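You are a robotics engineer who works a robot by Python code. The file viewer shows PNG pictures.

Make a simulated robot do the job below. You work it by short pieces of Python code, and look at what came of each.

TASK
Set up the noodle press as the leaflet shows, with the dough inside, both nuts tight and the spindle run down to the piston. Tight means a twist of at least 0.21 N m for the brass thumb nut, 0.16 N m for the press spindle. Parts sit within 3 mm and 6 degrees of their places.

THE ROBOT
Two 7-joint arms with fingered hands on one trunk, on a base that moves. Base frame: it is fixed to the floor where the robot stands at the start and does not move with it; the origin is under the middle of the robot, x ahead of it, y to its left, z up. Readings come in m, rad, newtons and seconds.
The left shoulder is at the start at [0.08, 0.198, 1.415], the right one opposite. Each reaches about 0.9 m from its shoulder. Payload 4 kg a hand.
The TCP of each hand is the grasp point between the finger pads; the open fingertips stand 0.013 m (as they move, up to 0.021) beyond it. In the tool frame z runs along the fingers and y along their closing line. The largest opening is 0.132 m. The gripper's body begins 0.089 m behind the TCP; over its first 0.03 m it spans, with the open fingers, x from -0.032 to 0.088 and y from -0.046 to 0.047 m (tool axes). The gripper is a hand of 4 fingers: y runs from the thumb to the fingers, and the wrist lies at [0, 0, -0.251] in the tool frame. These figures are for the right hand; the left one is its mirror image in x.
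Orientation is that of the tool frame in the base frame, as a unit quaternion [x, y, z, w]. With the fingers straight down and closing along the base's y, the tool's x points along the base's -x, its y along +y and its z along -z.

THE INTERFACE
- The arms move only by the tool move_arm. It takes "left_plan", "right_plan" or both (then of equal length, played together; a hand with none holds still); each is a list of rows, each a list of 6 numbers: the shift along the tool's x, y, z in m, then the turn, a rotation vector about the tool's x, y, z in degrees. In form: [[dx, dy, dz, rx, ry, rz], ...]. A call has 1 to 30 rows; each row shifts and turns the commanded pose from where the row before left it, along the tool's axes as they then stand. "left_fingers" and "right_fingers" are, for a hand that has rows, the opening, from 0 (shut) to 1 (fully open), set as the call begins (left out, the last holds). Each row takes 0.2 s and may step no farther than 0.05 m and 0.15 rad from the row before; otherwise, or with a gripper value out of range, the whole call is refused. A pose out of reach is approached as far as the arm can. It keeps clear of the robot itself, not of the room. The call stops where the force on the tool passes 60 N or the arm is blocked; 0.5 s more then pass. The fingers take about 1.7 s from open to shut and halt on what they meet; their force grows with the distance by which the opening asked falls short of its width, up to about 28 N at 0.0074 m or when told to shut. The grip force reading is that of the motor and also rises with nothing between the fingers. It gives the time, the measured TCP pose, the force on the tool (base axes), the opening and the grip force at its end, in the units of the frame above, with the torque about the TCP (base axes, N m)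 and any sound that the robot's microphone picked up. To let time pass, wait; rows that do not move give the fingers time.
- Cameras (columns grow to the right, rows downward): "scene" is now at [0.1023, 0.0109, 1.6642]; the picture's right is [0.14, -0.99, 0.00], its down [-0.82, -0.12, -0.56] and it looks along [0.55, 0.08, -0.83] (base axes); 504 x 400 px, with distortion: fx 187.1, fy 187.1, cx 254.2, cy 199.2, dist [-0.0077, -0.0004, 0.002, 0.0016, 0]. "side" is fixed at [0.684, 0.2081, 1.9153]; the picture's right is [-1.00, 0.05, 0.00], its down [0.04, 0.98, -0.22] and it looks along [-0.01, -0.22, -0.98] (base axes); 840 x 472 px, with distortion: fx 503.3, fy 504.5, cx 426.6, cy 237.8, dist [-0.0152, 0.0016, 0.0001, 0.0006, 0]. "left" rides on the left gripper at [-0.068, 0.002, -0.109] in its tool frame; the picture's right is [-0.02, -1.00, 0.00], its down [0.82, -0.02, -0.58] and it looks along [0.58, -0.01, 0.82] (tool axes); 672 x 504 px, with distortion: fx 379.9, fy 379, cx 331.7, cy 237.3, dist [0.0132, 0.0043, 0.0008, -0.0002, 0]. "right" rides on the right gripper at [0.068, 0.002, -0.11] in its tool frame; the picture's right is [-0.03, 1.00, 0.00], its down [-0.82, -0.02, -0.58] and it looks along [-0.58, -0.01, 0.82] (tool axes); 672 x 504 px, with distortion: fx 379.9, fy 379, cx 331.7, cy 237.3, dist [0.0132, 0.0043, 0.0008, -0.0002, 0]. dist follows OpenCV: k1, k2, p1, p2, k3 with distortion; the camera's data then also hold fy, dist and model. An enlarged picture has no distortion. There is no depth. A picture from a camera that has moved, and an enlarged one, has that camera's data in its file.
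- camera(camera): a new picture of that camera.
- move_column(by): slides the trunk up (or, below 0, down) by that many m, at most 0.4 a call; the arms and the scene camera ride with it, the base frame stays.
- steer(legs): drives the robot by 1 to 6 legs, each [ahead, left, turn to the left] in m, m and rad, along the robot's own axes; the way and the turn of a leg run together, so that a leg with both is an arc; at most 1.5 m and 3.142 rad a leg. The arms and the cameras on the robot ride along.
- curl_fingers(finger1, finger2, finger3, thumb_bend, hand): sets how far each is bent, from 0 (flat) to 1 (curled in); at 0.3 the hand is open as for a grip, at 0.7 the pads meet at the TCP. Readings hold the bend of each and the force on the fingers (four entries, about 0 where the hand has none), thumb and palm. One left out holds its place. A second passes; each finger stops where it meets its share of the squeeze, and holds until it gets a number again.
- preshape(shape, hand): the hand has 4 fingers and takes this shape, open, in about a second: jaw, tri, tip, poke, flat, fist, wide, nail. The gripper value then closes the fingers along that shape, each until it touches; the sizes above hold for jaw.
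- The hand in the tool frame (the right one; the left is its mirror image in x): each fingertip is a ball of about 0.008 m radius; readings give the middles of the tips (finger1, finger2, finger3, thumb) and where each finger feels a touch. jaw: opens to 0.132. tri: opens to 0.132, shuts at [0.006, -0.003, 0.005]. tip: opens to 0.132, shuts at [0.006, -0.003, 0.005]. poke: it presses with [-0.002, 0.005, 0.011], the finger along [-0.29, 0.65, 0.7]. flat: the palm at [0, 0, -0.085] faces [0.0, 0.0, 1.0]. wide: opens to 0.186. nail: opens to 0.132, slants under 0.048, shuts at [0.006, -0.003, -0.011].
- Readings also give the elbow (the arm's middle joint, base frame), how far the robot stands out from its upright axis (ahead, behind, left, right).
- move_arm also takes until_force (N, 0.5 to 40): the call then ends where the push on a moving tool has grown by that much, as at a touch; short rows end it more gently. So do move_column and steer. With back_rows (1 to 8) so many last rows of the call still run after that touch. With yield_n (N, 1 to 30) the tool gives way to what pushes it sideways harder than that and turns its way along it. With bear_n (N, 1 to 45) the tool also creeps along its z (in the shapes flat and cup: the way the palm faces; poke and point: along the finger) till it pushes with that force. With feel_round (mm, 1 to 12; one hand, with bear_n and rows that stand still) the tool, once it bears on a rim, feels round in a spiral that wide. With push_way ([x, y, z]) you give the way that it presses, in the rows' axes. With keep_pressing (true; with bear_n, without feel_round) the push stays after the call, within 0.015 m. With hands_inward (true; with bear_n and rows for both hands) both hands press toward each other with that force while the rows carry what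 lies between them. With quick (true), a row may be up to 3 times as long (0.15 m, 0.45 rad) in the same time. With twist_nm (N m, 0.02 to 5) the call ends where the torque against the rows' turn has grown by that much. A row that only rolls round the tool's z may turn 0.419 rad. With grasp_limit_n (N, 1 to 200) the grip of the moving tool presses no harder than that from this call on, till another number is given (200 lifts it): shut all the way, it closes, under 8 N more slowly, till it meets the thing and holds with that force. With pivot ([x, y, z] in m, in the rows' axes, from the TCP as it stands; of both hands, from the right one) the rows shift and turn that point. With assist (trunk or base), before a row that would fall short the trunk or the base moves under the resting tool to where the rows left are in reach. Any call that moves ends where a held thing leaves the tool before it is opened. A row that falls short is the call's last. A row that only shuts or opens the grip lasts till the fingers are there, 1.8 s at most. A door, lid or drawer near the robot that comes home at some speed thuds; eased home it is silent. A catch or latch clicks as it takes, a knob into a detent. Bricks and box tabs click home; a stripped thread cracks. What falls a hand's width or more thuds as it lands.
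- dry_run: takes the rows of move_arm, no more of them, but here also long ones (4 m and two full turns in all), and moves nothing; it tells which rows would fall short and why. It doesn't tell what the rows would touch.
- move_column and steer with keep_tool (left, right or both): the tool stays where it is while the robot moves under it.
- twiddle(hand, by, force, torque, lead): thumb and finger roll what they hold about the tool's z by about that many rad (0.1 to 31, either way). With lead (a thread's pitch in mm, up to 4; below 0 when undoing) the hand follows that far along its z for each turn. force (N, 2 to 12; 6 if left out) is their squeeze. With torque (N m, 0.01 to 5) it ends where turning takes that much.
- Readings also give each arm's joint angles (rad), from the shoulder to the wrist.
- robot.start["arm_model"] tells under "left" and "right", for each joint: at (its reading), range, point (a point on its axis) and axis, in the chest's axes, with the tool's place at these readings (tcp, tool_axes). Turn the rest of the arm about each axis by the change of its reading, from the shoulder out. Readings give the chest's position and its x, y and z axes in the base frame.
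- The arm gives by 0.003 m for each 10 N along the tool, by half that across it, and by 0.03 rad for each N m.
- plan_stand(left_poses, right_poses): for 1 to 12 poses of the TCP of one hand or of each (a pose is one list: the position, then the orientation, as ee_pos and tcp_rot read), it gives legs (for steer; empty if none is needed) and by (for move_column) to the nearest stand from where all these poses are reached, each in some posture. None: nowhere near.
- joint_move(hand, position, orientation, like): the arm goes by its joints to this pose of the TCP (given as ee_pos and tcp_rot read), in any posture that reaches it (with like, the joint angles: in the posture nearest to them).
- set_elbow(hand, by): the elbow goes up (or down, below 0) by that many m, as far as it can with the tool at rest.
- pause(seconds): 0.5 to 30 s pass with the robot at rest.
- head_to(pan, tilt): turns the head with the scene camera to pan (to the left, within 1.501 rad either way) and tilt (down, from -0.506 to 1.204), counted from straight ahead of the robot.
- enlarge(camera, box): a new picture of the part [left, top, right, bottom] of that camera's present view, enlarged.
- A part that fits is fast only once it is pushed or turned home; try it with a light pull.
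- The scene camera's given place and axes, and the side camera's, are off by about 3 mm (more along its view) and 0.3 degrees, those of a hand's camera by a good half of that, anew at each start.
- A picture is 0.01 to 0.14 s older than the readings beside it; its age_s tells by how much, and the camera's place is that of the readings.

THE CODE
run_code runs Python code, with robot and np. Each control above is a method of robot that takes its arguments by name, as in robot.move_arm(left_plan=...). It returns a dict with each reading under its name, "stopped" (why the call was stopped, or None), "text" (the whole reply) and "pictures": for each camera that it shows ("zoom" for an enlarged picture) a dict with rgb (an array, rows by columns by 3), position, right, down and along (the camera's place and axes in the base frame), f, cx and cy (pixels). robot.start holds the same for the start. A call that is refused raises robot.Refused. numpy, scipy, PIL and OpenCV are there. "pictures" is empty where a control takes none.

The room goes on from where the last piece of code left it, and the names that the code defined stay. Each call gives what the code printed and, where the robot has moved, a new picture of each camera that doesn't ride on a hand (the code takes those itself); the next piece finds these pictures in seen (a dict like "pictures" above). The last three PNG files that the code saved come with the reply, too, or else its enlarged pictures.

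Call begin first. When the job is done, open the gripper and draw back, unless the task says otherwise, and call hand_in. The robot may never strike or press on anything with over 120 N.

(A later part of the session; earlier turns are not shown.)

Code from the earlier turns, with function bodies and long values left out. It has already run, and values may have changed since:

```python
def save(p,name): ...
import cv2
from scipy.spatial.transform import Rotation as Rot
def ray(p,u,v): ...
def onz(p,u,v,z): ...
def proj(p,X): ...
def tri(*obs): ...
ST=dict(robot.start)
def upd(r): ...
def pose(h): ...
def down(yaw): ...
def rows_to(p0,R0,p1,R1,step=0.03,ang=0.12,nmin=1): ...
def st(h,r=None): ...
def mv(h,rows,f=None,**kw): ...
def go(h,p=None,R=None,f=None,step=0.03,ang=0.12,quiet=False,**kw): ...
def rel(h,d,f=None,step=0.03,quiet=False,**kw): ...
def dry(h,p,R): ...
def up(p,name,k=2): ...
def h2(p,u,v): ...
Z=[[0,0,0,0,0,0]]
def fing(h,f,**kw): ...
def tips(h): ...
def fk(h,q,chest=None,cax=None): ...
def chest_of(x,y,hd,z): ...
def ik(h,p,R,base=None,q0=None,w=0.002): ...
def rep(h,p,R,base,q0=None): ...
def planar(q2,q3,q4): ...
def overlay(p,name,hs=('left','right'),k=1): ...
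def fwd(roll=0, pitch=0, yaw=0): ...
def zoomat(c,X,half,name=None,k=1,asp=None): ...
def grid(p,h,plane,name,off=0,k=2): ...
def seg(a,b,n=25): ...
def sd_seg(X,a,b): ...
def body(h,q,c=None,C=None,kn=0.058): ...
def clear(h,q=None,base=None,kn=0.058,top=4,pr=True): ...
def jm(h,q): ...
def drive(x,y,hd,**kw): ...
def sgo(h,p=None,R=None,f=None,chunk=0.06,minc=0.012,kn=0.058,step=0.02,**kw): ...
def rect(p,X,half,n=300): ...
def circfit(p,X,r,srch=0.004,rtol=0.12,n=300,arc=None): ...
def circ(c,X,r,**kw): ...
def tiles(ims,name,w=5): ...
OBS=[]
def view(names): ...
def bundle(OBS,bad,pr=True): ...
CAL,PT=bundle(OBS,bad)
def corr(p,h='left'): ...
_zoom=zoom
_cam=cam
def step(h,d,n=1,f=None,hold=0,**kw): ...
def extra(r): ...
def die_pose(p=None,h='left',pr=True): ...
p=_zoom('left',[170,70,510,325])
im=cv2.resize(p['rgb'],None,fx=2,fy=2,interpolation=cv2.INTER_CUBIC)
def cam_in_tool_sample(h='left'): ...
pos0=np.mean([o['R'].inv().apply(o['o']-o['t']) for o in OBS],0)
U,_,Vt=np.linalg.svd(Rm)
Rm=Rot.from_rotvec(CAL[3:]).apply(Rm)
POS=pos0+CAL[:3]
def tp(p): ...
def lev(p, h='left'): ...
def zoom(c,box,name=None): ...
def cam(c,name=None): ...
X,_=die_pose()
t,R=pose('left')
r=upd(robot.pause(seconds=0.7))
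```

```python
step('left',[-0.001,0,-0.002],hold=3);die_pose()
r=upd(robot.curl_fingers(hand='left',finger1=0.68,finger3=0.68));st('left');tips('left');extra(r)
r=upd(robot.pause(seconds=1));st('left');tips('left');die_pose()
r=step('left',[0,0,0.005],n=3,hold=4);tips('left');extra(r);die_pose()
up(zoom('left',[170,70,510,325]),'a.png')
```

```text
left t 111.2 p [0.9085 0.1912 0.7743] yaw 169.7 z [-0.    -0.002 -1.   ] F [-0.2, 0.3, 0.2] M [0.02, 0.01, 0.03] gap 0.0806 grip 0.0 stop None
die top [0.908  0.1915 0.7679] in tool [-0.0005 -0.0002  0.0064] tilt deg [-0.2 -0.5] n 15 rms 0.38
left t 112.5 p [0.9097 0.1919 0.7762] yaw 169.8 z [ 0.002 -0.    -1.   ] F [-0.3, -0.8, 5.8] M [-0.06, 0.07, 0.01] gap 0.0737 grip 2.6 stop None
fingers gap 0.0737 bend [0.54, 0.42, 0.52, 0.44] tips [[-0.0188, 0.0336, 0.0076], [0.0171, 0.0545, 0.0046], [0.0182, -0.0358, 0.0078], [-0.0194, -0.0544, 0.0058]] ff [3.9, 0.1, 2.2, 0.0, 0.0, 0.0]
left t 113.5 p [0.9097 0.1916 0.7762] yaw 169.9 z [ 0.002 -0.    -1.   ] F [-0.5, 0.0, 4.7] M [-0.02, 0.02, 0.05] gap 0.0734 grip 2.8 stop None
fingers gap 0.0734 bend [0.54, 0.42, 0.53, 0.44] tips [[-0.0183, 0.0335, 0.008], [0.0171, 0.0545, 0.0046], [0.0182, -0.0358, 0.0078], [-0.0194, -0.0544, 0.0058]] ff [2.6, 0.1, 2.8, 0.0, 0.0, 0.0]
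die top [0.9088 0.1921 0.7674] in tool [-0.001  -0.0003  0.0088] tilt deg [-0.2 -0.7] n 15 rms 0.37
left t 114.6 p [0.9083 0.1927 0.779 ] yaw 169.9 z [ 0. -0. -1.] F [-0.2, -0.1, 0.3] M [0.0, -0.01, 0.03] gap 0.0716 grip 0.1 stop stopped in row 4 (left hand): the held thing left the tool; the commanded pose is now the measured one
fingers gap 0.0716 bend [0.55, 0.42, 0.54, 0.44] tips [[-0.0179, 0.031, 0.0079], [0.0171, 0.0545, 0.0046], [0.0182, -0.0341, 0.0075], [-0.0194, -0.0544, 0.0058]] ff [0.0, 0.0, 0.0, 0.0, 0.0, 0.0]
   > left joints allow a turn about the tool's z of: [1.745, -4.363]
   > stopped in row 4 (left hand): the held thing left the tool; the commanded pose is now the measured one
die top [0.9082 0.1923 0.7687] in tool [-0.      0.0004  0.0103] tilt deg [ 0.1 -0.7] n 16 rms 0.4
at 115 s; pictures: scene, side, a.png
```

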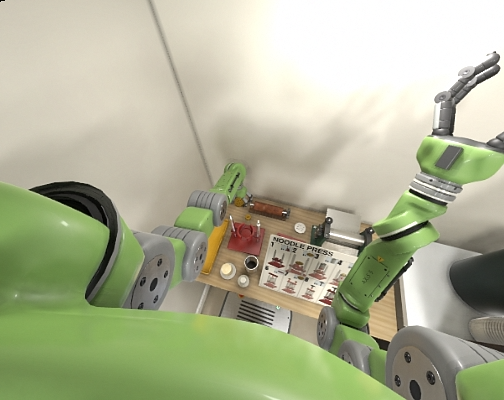

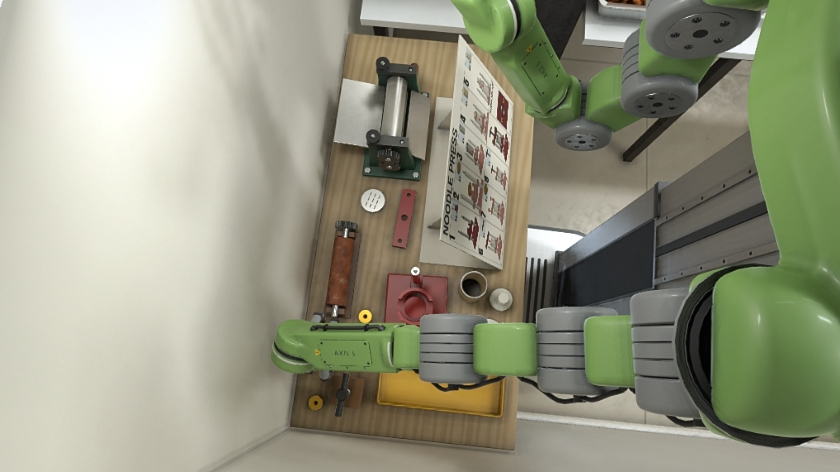

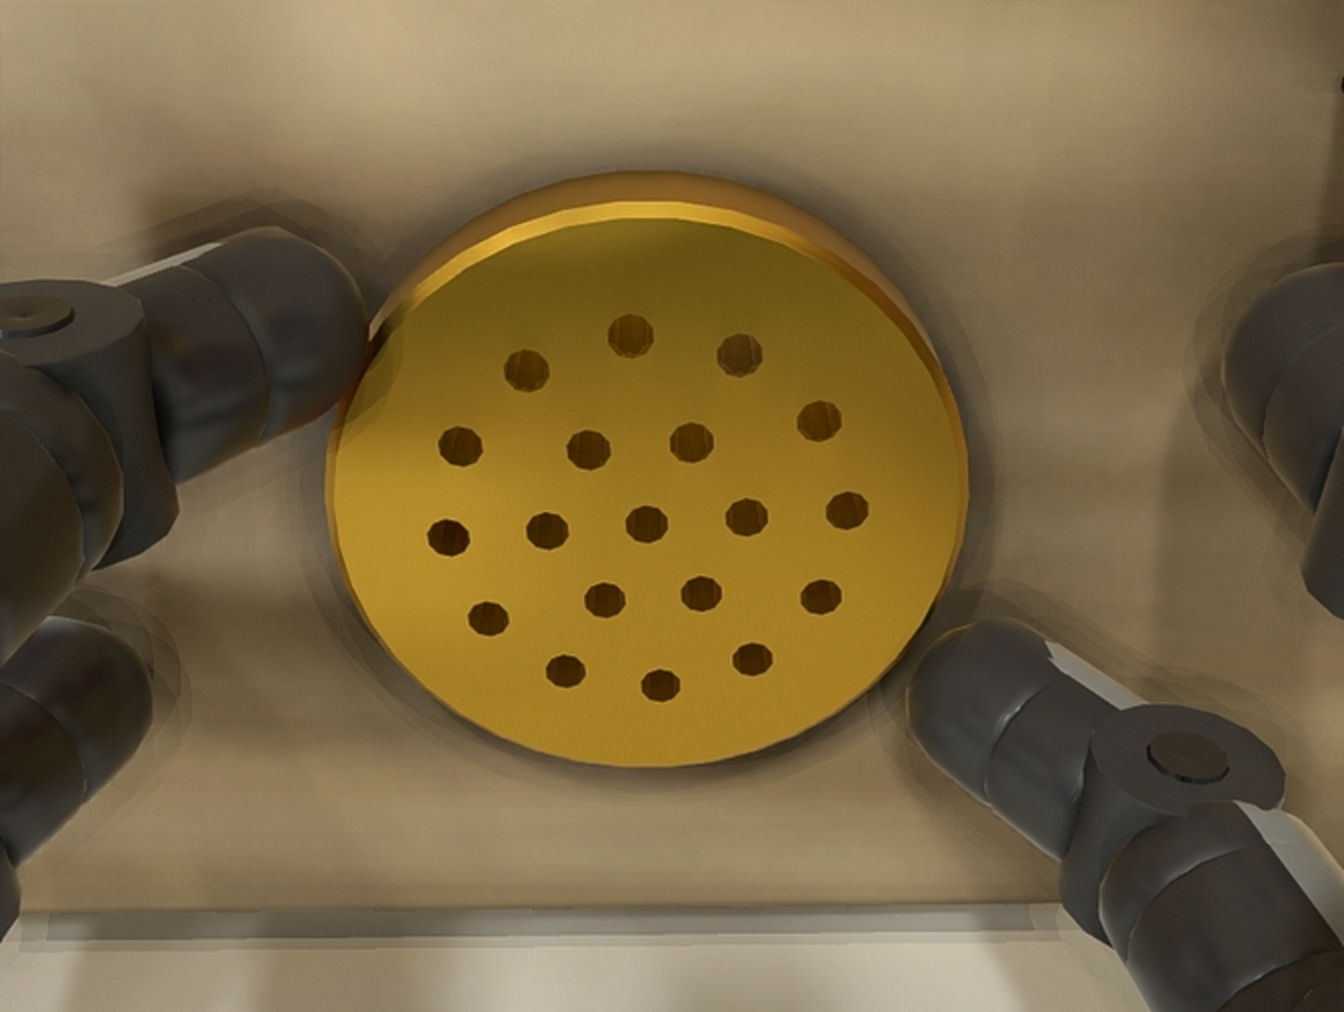

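```python
step('left',[0,0,-0.0015],hold=3,grasp_limit_n=16);die_pose()
r=upd(robot.curl_fingers(hand='left',finger1=0.68,finger3=0.68));st('left');tips('left');extra(r)
r=upd(robot.pause(seconds=1));st('left');tips('left');die_pose();print([l for l in r['text'].split('\n') if 'touch' in l])
up(zoom('left',[170,70,510,325]),'a.png')
```

```text
left t 115.4 p [0.9078 0.1938 0.7778] yaw 169.9 z [ 0. -0. -1.] F [0.2, 0.1, 0.7] M [-0.01, 0.01, -0.02] gap 0.0707 grip 0.2 stop None
die top [0.9086 0.1927 0.7677] in tool [0.001  0.001  0.0101] tilt deg [ 0.  -0.5] n 16 rms 0.44
left t 116.3 p [0.9085 0.193  0.7783] yaw 169.8 z [ 0.002 -0.    -1.   ] F [-0.3, 0.2, 1.6] M [0.03, 0.03, 0.04] gap 0.0669 grip 5.0 stop None
fingers gap 0.0669 bend [0.57, 0.42, 0.57, 0.44] tips [[-0.018, 0.0281, 0.0079], [0.0171, 0.0545, 0.0046], [0.0178, -0.0288, 0.008], [-0.0181, -0.0543, 0.0052]] ff [4.4, 0.0, 4.2, 0.0, 0.0, 0.0]
left t 117.3 p [0.9085 0.1929 0.7783] yaw 169.8 z [ 0.002 -0.    -1.   ] F [0.0, -0.1, 2.0] M [-0.01, 0.01, 0.05] gap 0.0668 grip 4.5 stop None
fingers gap 0.0668 bend [0.57, 0.42, 0.56, 0.44] tips [[-0.018, 0.0281, 0.0079], [0.0171, 0.0545, 0.0046], [0.0178, -0.0288, 0.008], [-0.0181, -0.0543, 0.0052]] ff [4.6, 0.1, 4.3, 0.0, 0.1, 0.0]
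die top [0.9094 0.1924 0.7675] in tool [0.001  0.0003 0.0108] tilt deg [-0.1 -0.9] n 17 rms 0.41
['left_touch: [[-0.0164, 0.0231, 0.0094], -, [0.0155, -0.0254, 0.0108], -]']
at 117 s; pictures: scene, side, a.png
```

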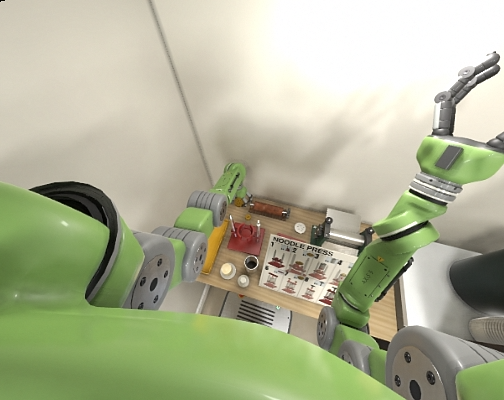

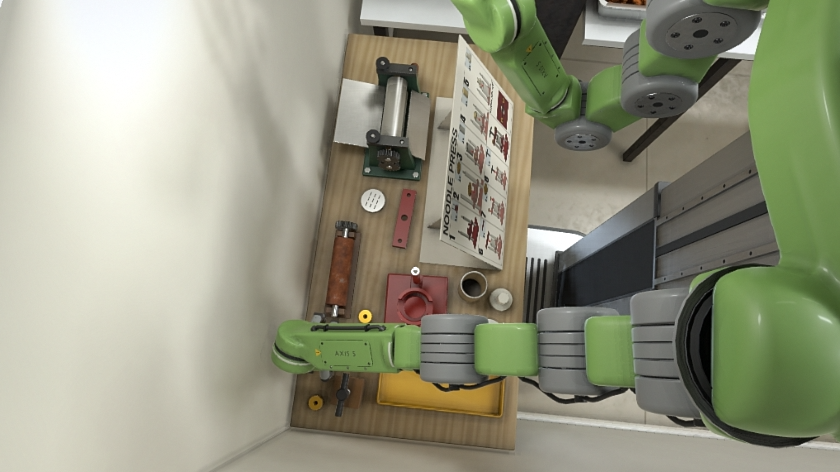

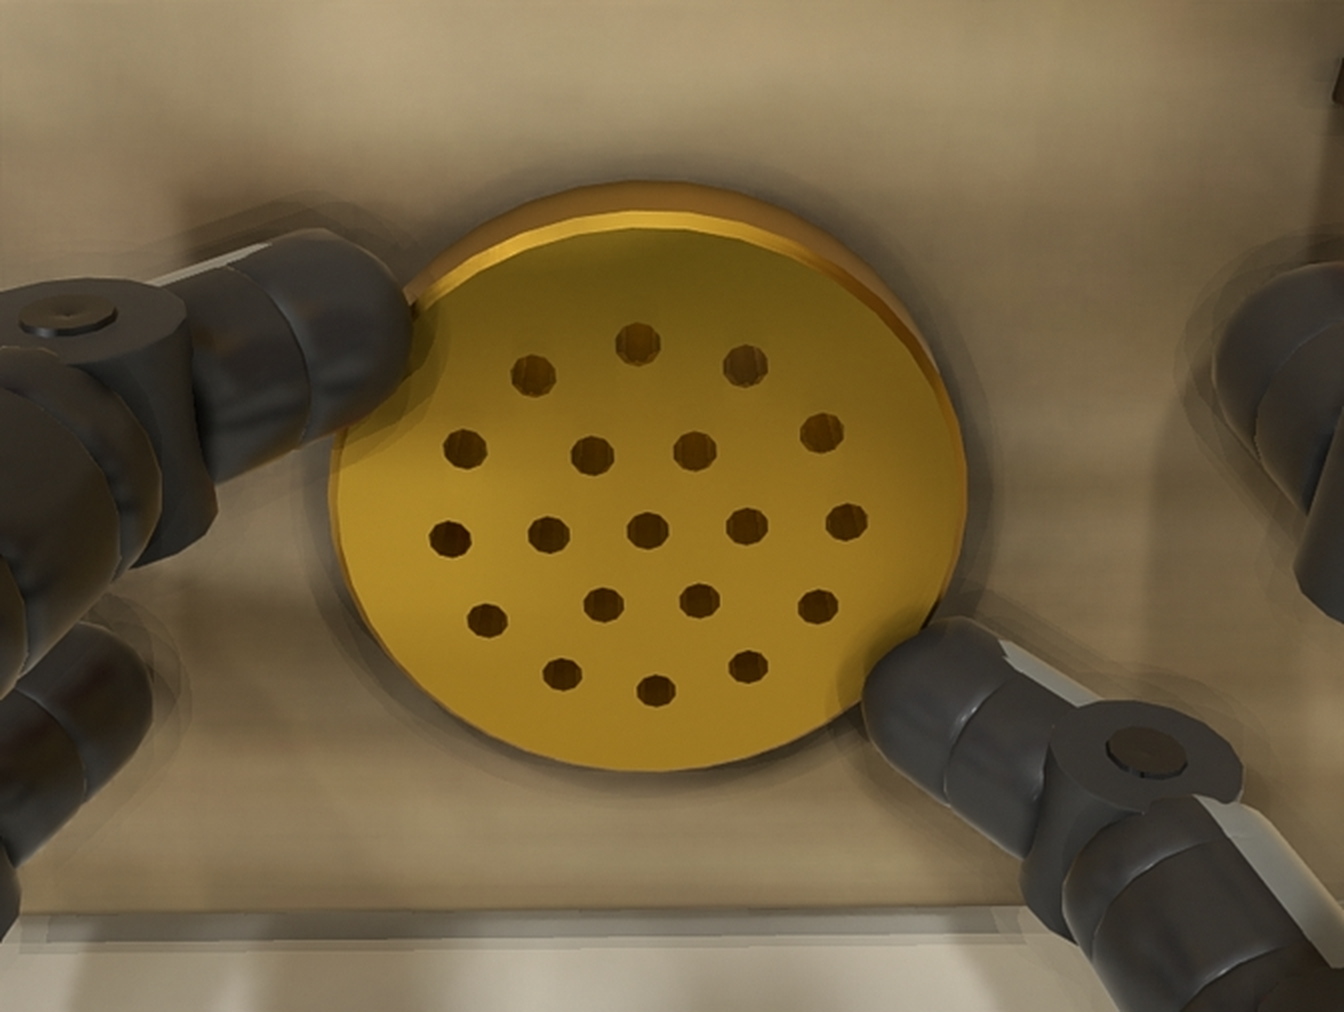

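```python
def touch(r): print([l for l in r['text'].split('\n') if '_touch' in l])
r=step('left',[0,0,0.005],n=5,hold=4);tips('left');extra(r);touch(r);die_pose()
r=upd(robot.pause(seconds=3));st('left');tips('left');die_pose();touch(r)
up(zoom('left',[170,70,510,325]),'a.png')
```

```text
left t 119.2 p [0.9076 0.1926 0.7831] yaw 169.8 z [ 0.     0.002 -1.   ] F [-0.4, 0.3, 0.1] M [0.06, -0.03, 0.02] gap 0.0636 grip 2.7 stop None
fingers gap 0.0636 bend [0.6, 0.42, 0.59, 0.44] tips [[-0.0182, 0.0237, 0.0069], [0.0171, 0.0545, 0.0046], [0.0184, -0.0258, 0.0072], [-0.0181, -0.0543, 0.0052]] ff [2.8, 0.0, 3.1, 0.1, 0.2, 0.1]
   > left joints allow a turn about the tool's z of: [1.745, -4.363]
['left_touch: [[-0.0147, 0.0243, 0.0161], -, [0.0153, -0.0251, 0.0153], -]']
die top [0.9081 0.1927 0.7681] in tool [ 0.0005 -0.0002  0.015 ] tilt deg [-0.2 -0.5] n 15 rms 0.26
left t 122.2 p [0.9077 0.1925 0.7831] yaw 169.8 z [ 0.     0.002 -1.   ] F [-1.4, -0.2, -0.1] M [0.0, 0.01, -0.01] gap 0.0636 grip 3.7 stop None
fingers gap 0.0636 bend [0.6, 0.42, 0.59, 0.44] tips [[-0.0182, 0.0237, 0.0069], [0.0171, 0.0545, 0.0046], [0.0184, -0.0258, 0.0072], [-0.0181, -0.0543, 0.0052]] ff [2.7, 0.0, 3.0, 0.0, 0.0, 0.1]
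die top [0.9082 0.1926 0.7681] in tool [ 0.0005 -0.0002  0.015 ] tilt deg [-0.2 -0.5] n 15 rms 0.25
['left_touch: [[-0.0144, 0.0237, 0.0166], -, [0.0149, -0.025, 0.0157], -]']
at 122 s; pictures: scene, side, a.png
```

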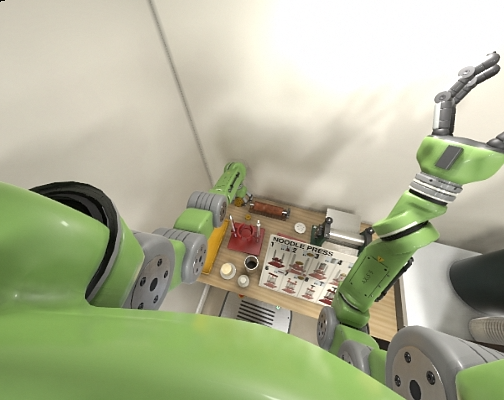

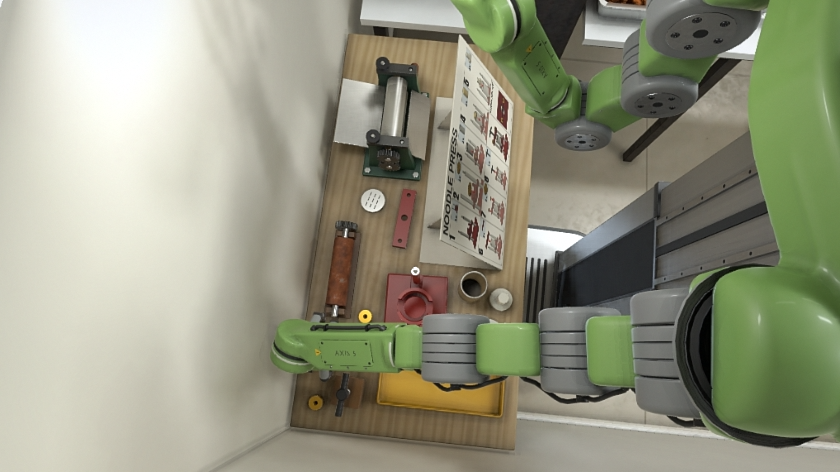

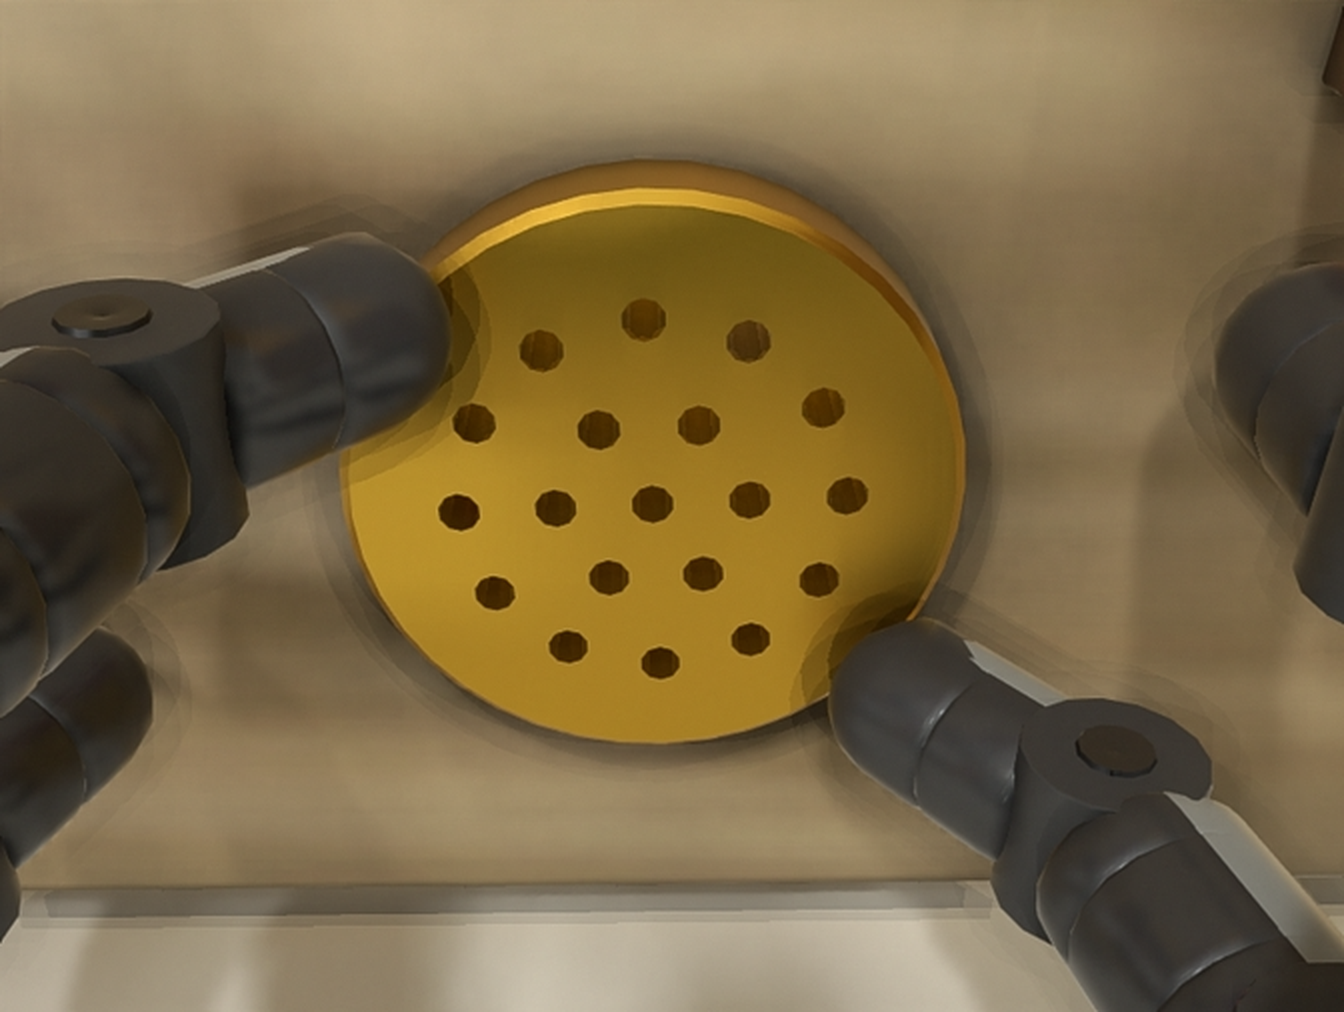

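```python
upd(robot.curl_fingers(hand='left',finger1=0.48,finger3=0.48))
sgo('left',[0.908,0.1926,0.85],down(170),kn=0.06,minc=0.006)
upd(robot.preshape(shape='nail',hand='left'))
for f in (0.5,0.45,0.42,0.39,0.36,0.33,0.42):
    fing('left',f);mv('left',Z*2);print(f,end=' ');tips('left')
up(zoom('left',[120,70,560,400]),'a.png')
```

```text
left t 125.4 p [0.9082 0.1928 0.8496] yaw 170.1 z [ 0.002 -0.    -1.   ] F [0.5, 0.3, -0.2] M [0.01, 0.01, 0.02] gap 0.0831 grip 0.0 stop None
  q [ 0.12  0.16  0.83  0.36  0.48 -1.61 -1.2 ] pitch 13 chest z 1.4314 [(0.015, 'wrist', 'backwall'), (0.02, 'box', 'backwall'), (0.023, 'fore', 'backwall'), (0.032, 'g+1-1', 'handle')]
0.5 nail gap 0.0656 bend [0.51, 0.51, 0.51, 0.43] tips [[-0.0179, 0.0409, 0.0013], [0.0182, 0.0407, 0.0005], [0.018, -0.0413, 0.001], [-0.0179, -0.0399, 0.0005]] ff [0.1, 0.0, 0.0, 0.0, 0.1, 0.1]
0.45 nail gap 0.0588 bend [0.54, 0.54, 0.54, 0.4] tips [[-0.0184, 0.0371, -0.0034], [0.0175, 0.0371, -0.0029], [0.0179, -0.0371, -0.0032], [-0.0179, -0.0383, -0.0028]] ff [0.0, 0.0, 0.0, 0.1, 0.1, 0.1]
0.42 nail gap 0.0546 bend [0.56, 0.56, 0.55, 0.4] tips [[-0.0183, 0.0345, -0.0062], [0.0185, 0.0353, -0.0057], [0.0174, -0.0355, -0.0064], [-0.0187, -0.0351, -0.0067]] ff [0.0, 0.1, 0.0, 0.0, 0.0, 0.0]
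0.39 nail gap 0.0507 bend [0.57, 0.57, 0.57, 0.42] tips [[-0.0175, 0.0332, -0.0092], [0.0176, 0.0336, -0.009], [0.0179, -0.0343, -0.0089], [-0.0177, -0.0332, -0.0083]] ff [0.0, 0.0, 0.0, 0.0, 0.0, 0.0]
0.36 nail gap 0.0489 bend [0.59, 0.59, 0.59, 0.42] tips [[-0.0178, 0.0326, -0.0102], [0.0179, 0.0319, -0.0104], [0.018, -0.0325, -0.0097], [-0.0176, -0.0307, -0.0099]] ff [0.1, 0.1, 0.0, 0.0, 0.1, 0.0]
0.33 nail gap 0.0421 bend [0.61, 0.61, 0.61, 0.43] tips [[-0.0183, 0.03, -0.0106], [0.018, 0.0298, -0.0111], [0.0185, -0.0292, -0.0116], [-0.0171, -0.0303, -0.0117]] ff [0.0, 0.0, 0.0, 0.0, 0.0, 0.0]
0.42 nail gap 0.0538 bend [0.55, 0.55, 0.56, 0.4] tips [[-0.0177, 0.0345, -0.0055], [0.0174, 0.0364, -0.0058], [0.0184, -0.0352, -0.0057], [-0.0181, -0.0354, -0.0061]] ff [0.0, 0.0, 0.0, 0.0, 0.0, 0.0]
at 138 s; pictures: scene, side, a.png
```

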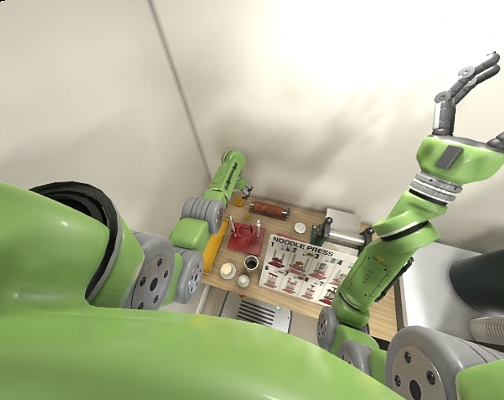

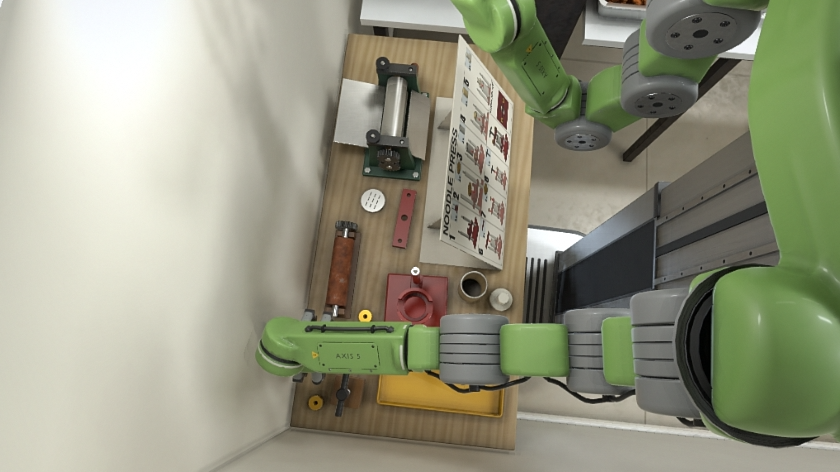

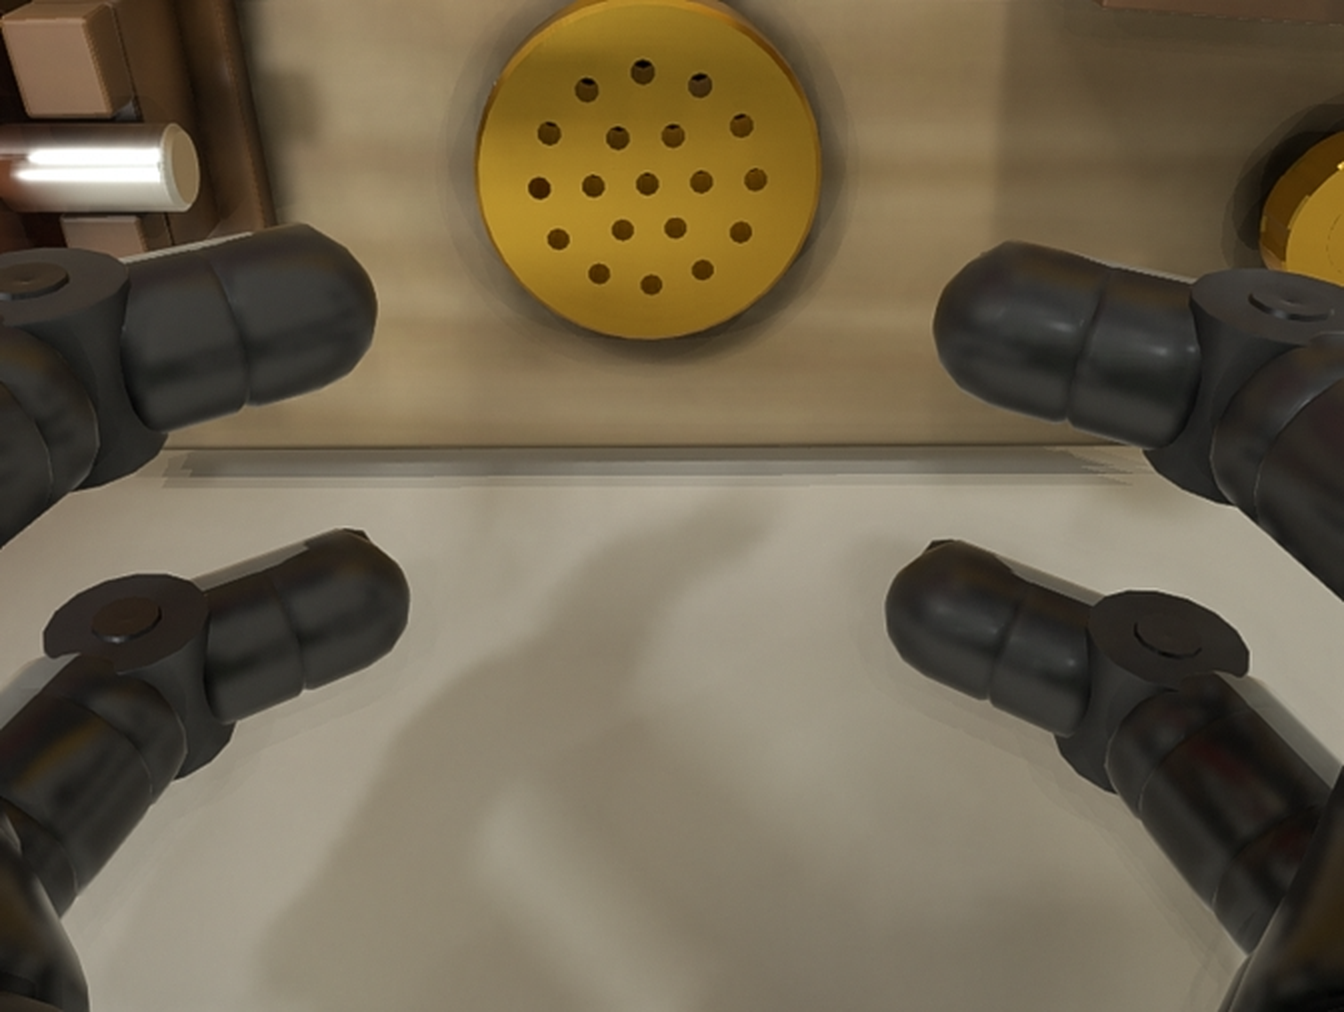

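```python
sgo('left',[0.9085,0.1926,0.785],down(170),kn=0.066,minc=0.006,chunk=0.035)
X,_=die_pose();t,R=pose('left')
step('left',[X[0]-t[0],X[1]-t[1],-0.012],n=3);die_pose();clear('left',kn=0.066,top=7)
r=step('left',[0,0,-0.016],n=16,until_force=3);touch(r);tips('left');die_pose();clear('left',kn=0.066,top=7)
up(zoom('left',[120,70,560,400]),'a.png')
```

```text
left t 139.3 p [0.9087 0.192  0.7843] yaw 169.8 z [-0.004  0.    -1.   ] F [0.5, 0.0, 0.0] M [0.02, 0.0, -0.01] gap 0.0538 grip 0.1 stop None
  q [ 0.11  0.39  0.47  0.28  0.38 -1.36 -1.31] pitch 24 chest z 1.4327 [(0.014, 'wrist', 'backwall'), (0.019, 'box', 'backwall'), (0.022, 'fore', 'backwall'), (0.028, 'f+1-1', 'hub')]
die top [0.9083 0.1916 0.7683] in tool [-0.0003  0.0005  0.016 ] tilt deg [-0.1 -0.6] n 15 rms 0.31
left t 140.2 p [0.9086 0.1919 0.7708] yaw 169.8 z [-0.004  0.    -1.   ] F [-0.8, -0.5, -0.3] M [-0.02, 0.0, 0.0] gap 0.0538 grip 0.1 stop None
die top [0.908  0.192  0.7683] in tool [-0.0006 -0.      0.0025] tilt deg [-0.  -0.9] n 16 rms 0.5
  q [ 0.11  0.47  0.36  0.26  0.36 -1.29 -1.33] pitch 28 chest z 1.4327 [(0.013, 'wrist', 'backwall'), (0.019, 'box', 'backwall'), (0.021, 'fore', 'backwall'), (0.029, 'f+1-1', 'hub'), (0.029, 'g+1-1', 'hub'), (0.033, 'f+1-1', 'handle'), (0.035, 'cam', 'handle')]
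left t 142.7 p [0.911  0.1921 0.7642] yaw 169.6 z [-0.002 -0.004 -1.   ] F [-0.3, 1.7, 1.0] M [-0.1, 0.01, -0.06] gap 0.0554 grip 0.1 stop stopped in row 10 (left hand): the force on the tool changed by as much as was asked; the commanded pose now lies on the row's line, as far along as the tool got
['left_touch: [[-0.0147, 0.0658, -0.035], -, [0.0198, -0.0336, 0.0028], -]']
nail gap 0.0554 bend [0.55, 0.55, 0.55, 0.4] tips [[-0.0177, 0.0345, -0.0055], [0.0174, 0.0364, -0.0058], [0.0179, -0.0363, -0.0065], [-0.0174, -0.0358, -0.0062]] ff [1.5, 0.1, 0.3, 0.1, 0.0, 0.0]
die top [0.9096 0.1922 0.7694] in tool [-0.0014  0.0002 -0.0052] tilt deg [-0.3 -1.1] n 16 rms 0.59
  q [ 0.11  0.52  0.27  0.29  0.36 -1.27 -1.34] pitch 28 chest z 1.4308 [(0.013, 'wrist', 'backwall'), (0.018, 'box', 'backwall'), (0.021, 'fore', 'backwall'), (0.03, 'f+1-1', 'hub'), (0.03, 'g+1-1', 'hub'), (0.032, 'cam', 'handle'), (0.034, 'palm', 'backwall')]
at 143 s; pictures: scene, side, a.png
```

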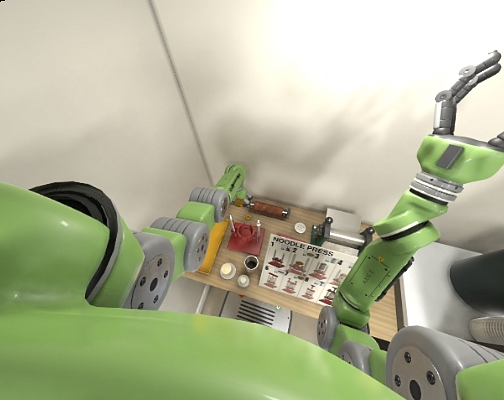

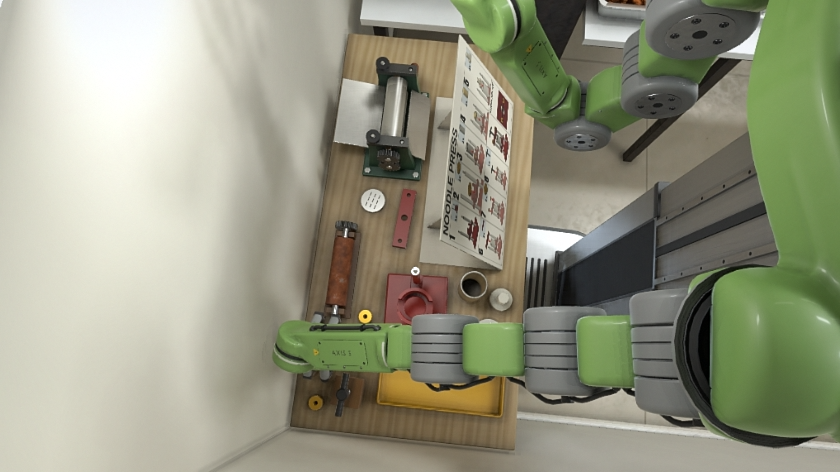

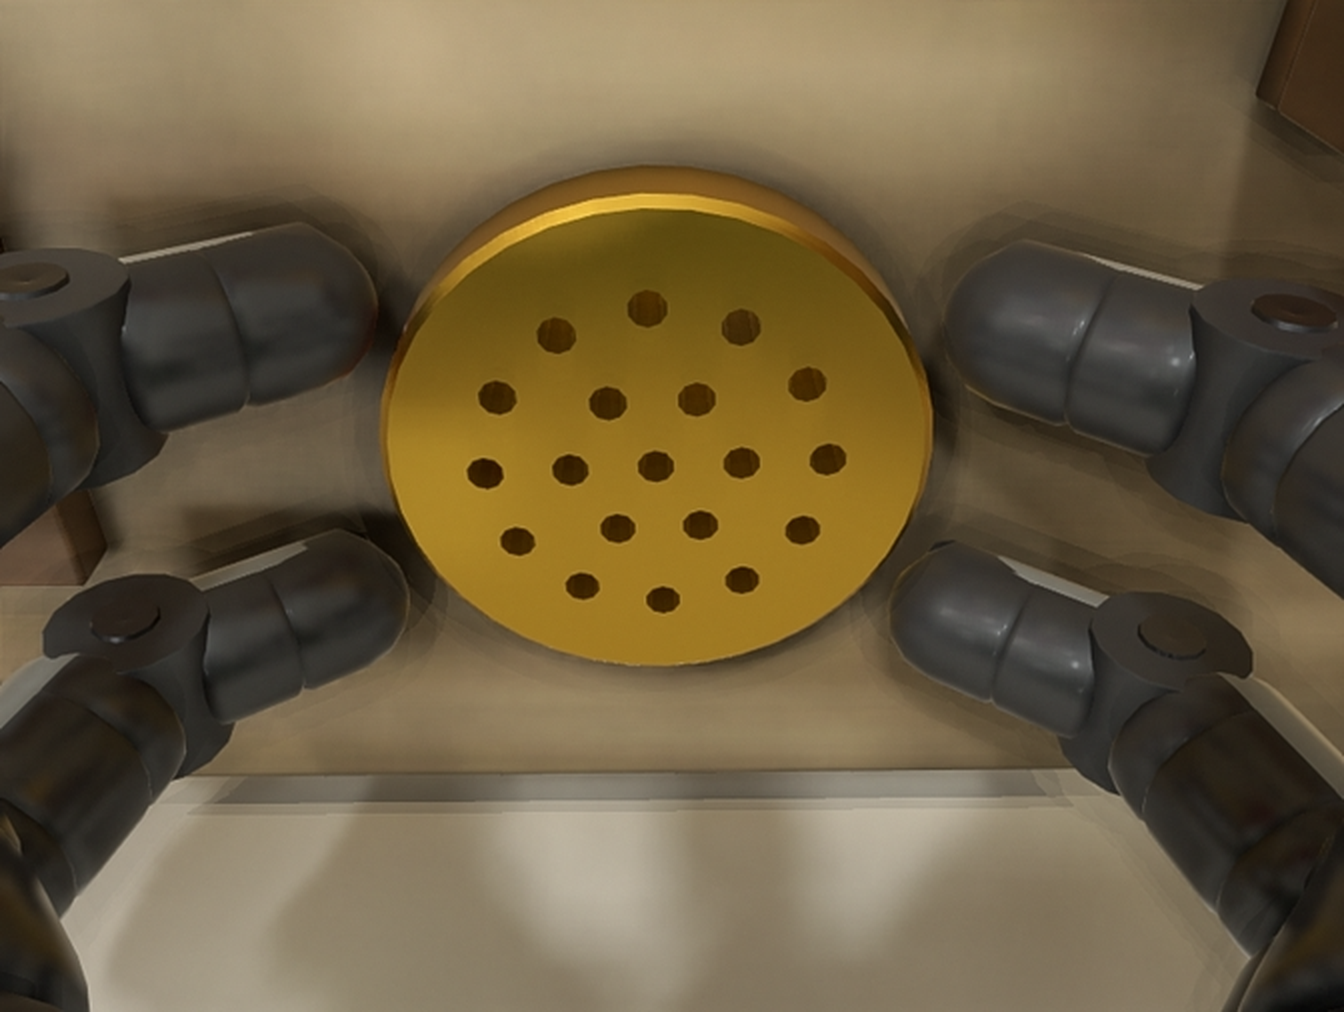

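```python
t,R=pose('left')
go('left',t+[-0.001,0.0005,0.002],down(175));X,_=die_pose()
r=mv('left',Z*2,0.38);tips('left');touch(r)
r=mv('left',Z*8,bear_n=3);st('left');tips('left');touch(r);die_pose()
r=mv('left',Z*3,0.35);r=mv('left',Z*6,bear_n=3);st('left');tips('left');touch(r);die_pose()
up(zoom('left',[120,70,560,400]),'a.png')
```

```text
left t 143.3 p [0.9077 0.1934 0.7659] yaw 175.3 z [ 0.004 -0.002 -1.   ] F [-0.4, 2.4, 1.3] M [-0.15, -0.02, -0.08] gap 0.0554 grip 0.1 stop None
die top [0.9068 0.192  0.7677] in tool [-0.0008  0.0015 -0.0018] tilt deg [-0.3 -1.2] n 17 rms 0.55
nail gap 0.0497 bend [0.59, 0.58, 0.58, 0.42] tips [[-0.0184, 0.0322, -0.0089], [0.0182, 0.0332, -0.0079], [0.0175, -0.0336, -0.01], [-0.0194, -0.0329, -0.0088]] ff [1.0, 0.1, 0.1, 0.0, 0.0, 0.1]
['left_touch: [[-0.0178, 0.0658, -0.0347], -, -, -]']
left t 145.8 p [0.908  0.1935 0.7656] yaw 175.2 z [ 0.002  0.002 -1.   ] F [0.8, 1.6, -0.7] M [-0.04, 0.01, -0.06] gap 0.0502 grip 0.0 stop stopped in row 1 (left hand): the held thing left the tool; the commanded pose is now the measured one
nail gap 0.0502 bend [0.58, 0.58, 0.58, 0.4] tips [[-0.0171, 0.0332, -0.0093], [0.0182, 0.0332, -0.0079], [0.0175, -0.0336, -0.01], [-0.0194, -0.0329, -0.0088]] ff [1.7, 0.1, 0.0, 0.0, 0.0, 0.0]
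['left_touch: [[-0.0184, 0.0662, -0.0348], -, -, -]']
die top [0.9072 0.1924 0.7677] in tool [-0.0007  0.0011 -0.0021] tilt deg [-0.2 -1.3] n 17 rms 0.56
left t 148.1 p [0.9098 0.1933 0.7644] yaw 175.1 z [ 0. -0. -1.] F [0.3, 1.8, 1.7] M [-0.15, 0.04, 0.02] gap 0.0478 grip 0.1 stop None
nail gap 0.0478 bend [0.6, 0.6, 0.59, 0.42] tips [[-0.018, 0.0309, -0.0109], [0.0183, 0.0315, -0.0112], [0.0181, -0.0307, -0.0101], [-0.0193, -0.0302, -0.0111]] ff [2.2, 0.1, 0.1, 0.0, 0.0, 0.0]
['left_touch: [[-0.0185, 0.067, -0.0378], -, -, -]']
die top [0.9092 0.1931 0.7687] in tool [-0.0006  0.0003 -0.0043] tilt deg [-0.1 -1.2] n 17 rms 0.58
at 148 s; pictures: scene, side, a.png
```

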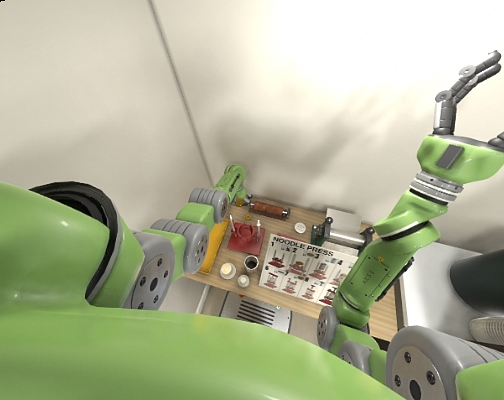

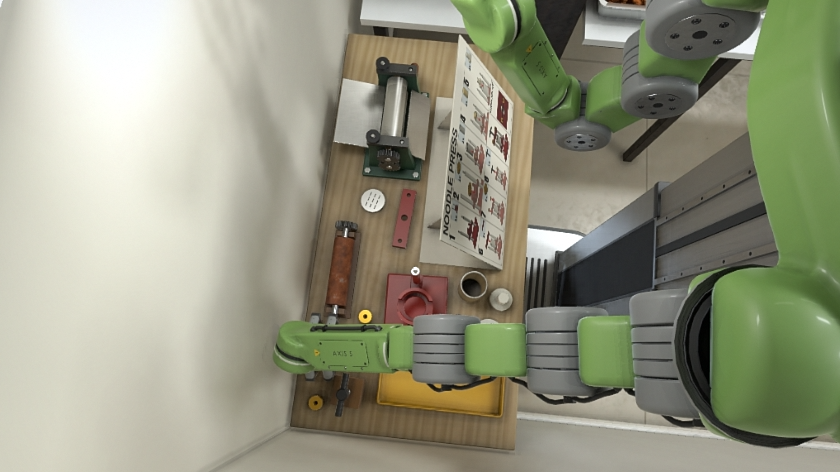

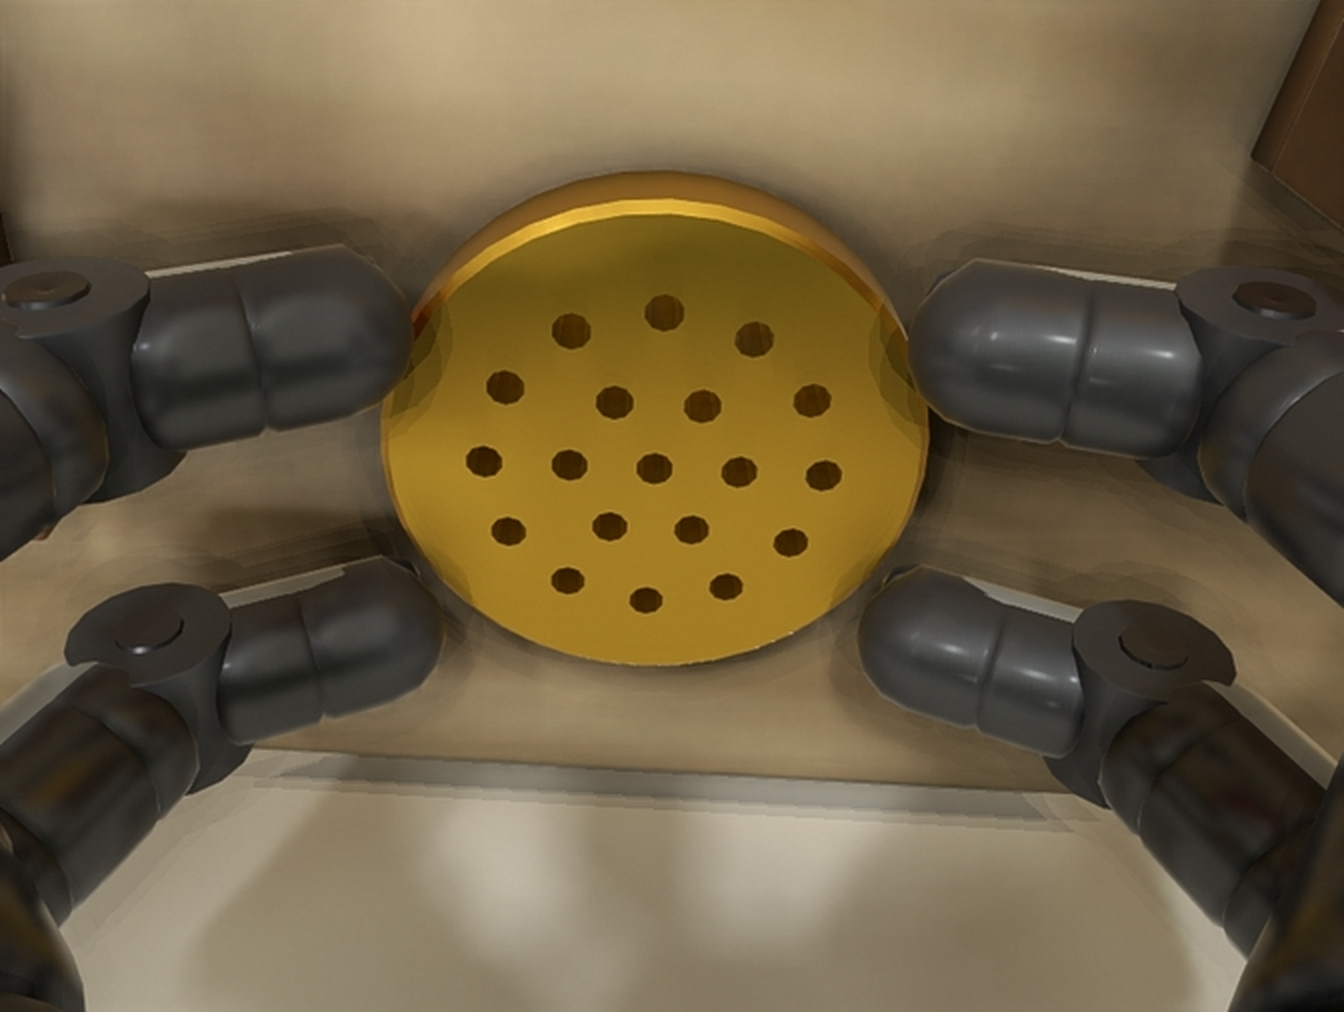

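```python
r=step('left',[0,0.0035,0],n=2,hold=2);touch(r);die_pose()
r=step('left',[0,0,-0.004],n=4,hold=3);touch(r);tips('left');die_pose()
r=mv('left',Z*8,bear_n=4);st('left');tips('left');touch(r);die_pose()
up(zoom('left',[120,70,560,400]),'a.png')
```

```text
left t 149.2 p [0.9101 0.1963 0.7639] yaw 175.2 z [ 0.002  0.004 -1.   ] F [-0.1, -0.2, 1.1] M [-0.01, 0.0, -0.02] gap 0.048 grip 0.0 stop None
['left_touch: [[-0.0135, 0.0278, -0.0034], [0.0144, 0.0262, -0.0062], -, -]']
die top [0.9097 0.1934 0.7692] in tool [-0.0002  0.0029 -0.0053] tilt deg [-0.1 -1.1] n 17 rms 0.61
left t 150.7 p [0.9086 0.196  0.7605] yaw 175.2 z [ 0.002  0.004 -1.   ] F [-0.3, -0.5, 0.2] M [0.0, 0.0, 0.01] gap 0.0478 grip 0.0 stop None
['left_touch: [-, [0.0142, 0.0251, -0.0089], -, -]']
nail gap 0.0478 bend [0.6, 0.6, 0.59, 0.42] tips [[-0.0186, 0.0308, -0.0108], [0.0183, 0.0315, -0.0112], [0.0181, -0.0307, -0.0101], [-0.0193, -0.0302, -0.0111]] ff [0.1, 0.7, 0.0, 0.1, 0.1, 0.0]
die top [0.9088 0.1952 0.7691] in tool [ 0.0003  0.0007 -0.0086] tilt deg [-0.1 -1.2] n 17 rms 0.62
left t 152.7 p [0.9096 0.1963 0.7576] yaw 175.2 z [ 0.002  0.002 -1.   ] F [-0.5, 0.3, 4.3] M [-0.11, 0.04, 0.0] gap 0.0475 grip 0.0 stop None
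nail gap 0.0475 bend [0.6, 0.6, 0.59, 0.43] tips [[-0.0186, 0.0308, -0.0108], [0.0183, 0.0315, -0.0112], [0.0181, -0.0307, -0.0101], [-0.0195, -0.0309, -0.0101]] ff [2.8, 1.6, 0.1, 0.1, 0.9, 0.0]
['left_touch: [[-0.0176, 0.027, -0.0017], [0.0172, 0.0269, -0.0044], -, [-0.0141, -0.0243, -0.0099]]']
die top [0.9092 0.1959 0.7683] in tool [-0.0004  0.0005 -0.0107] tilt deg [ 0.  -1.3] n 17 rms 0.65
at 153 s; pictures: scene, side, a.png
```

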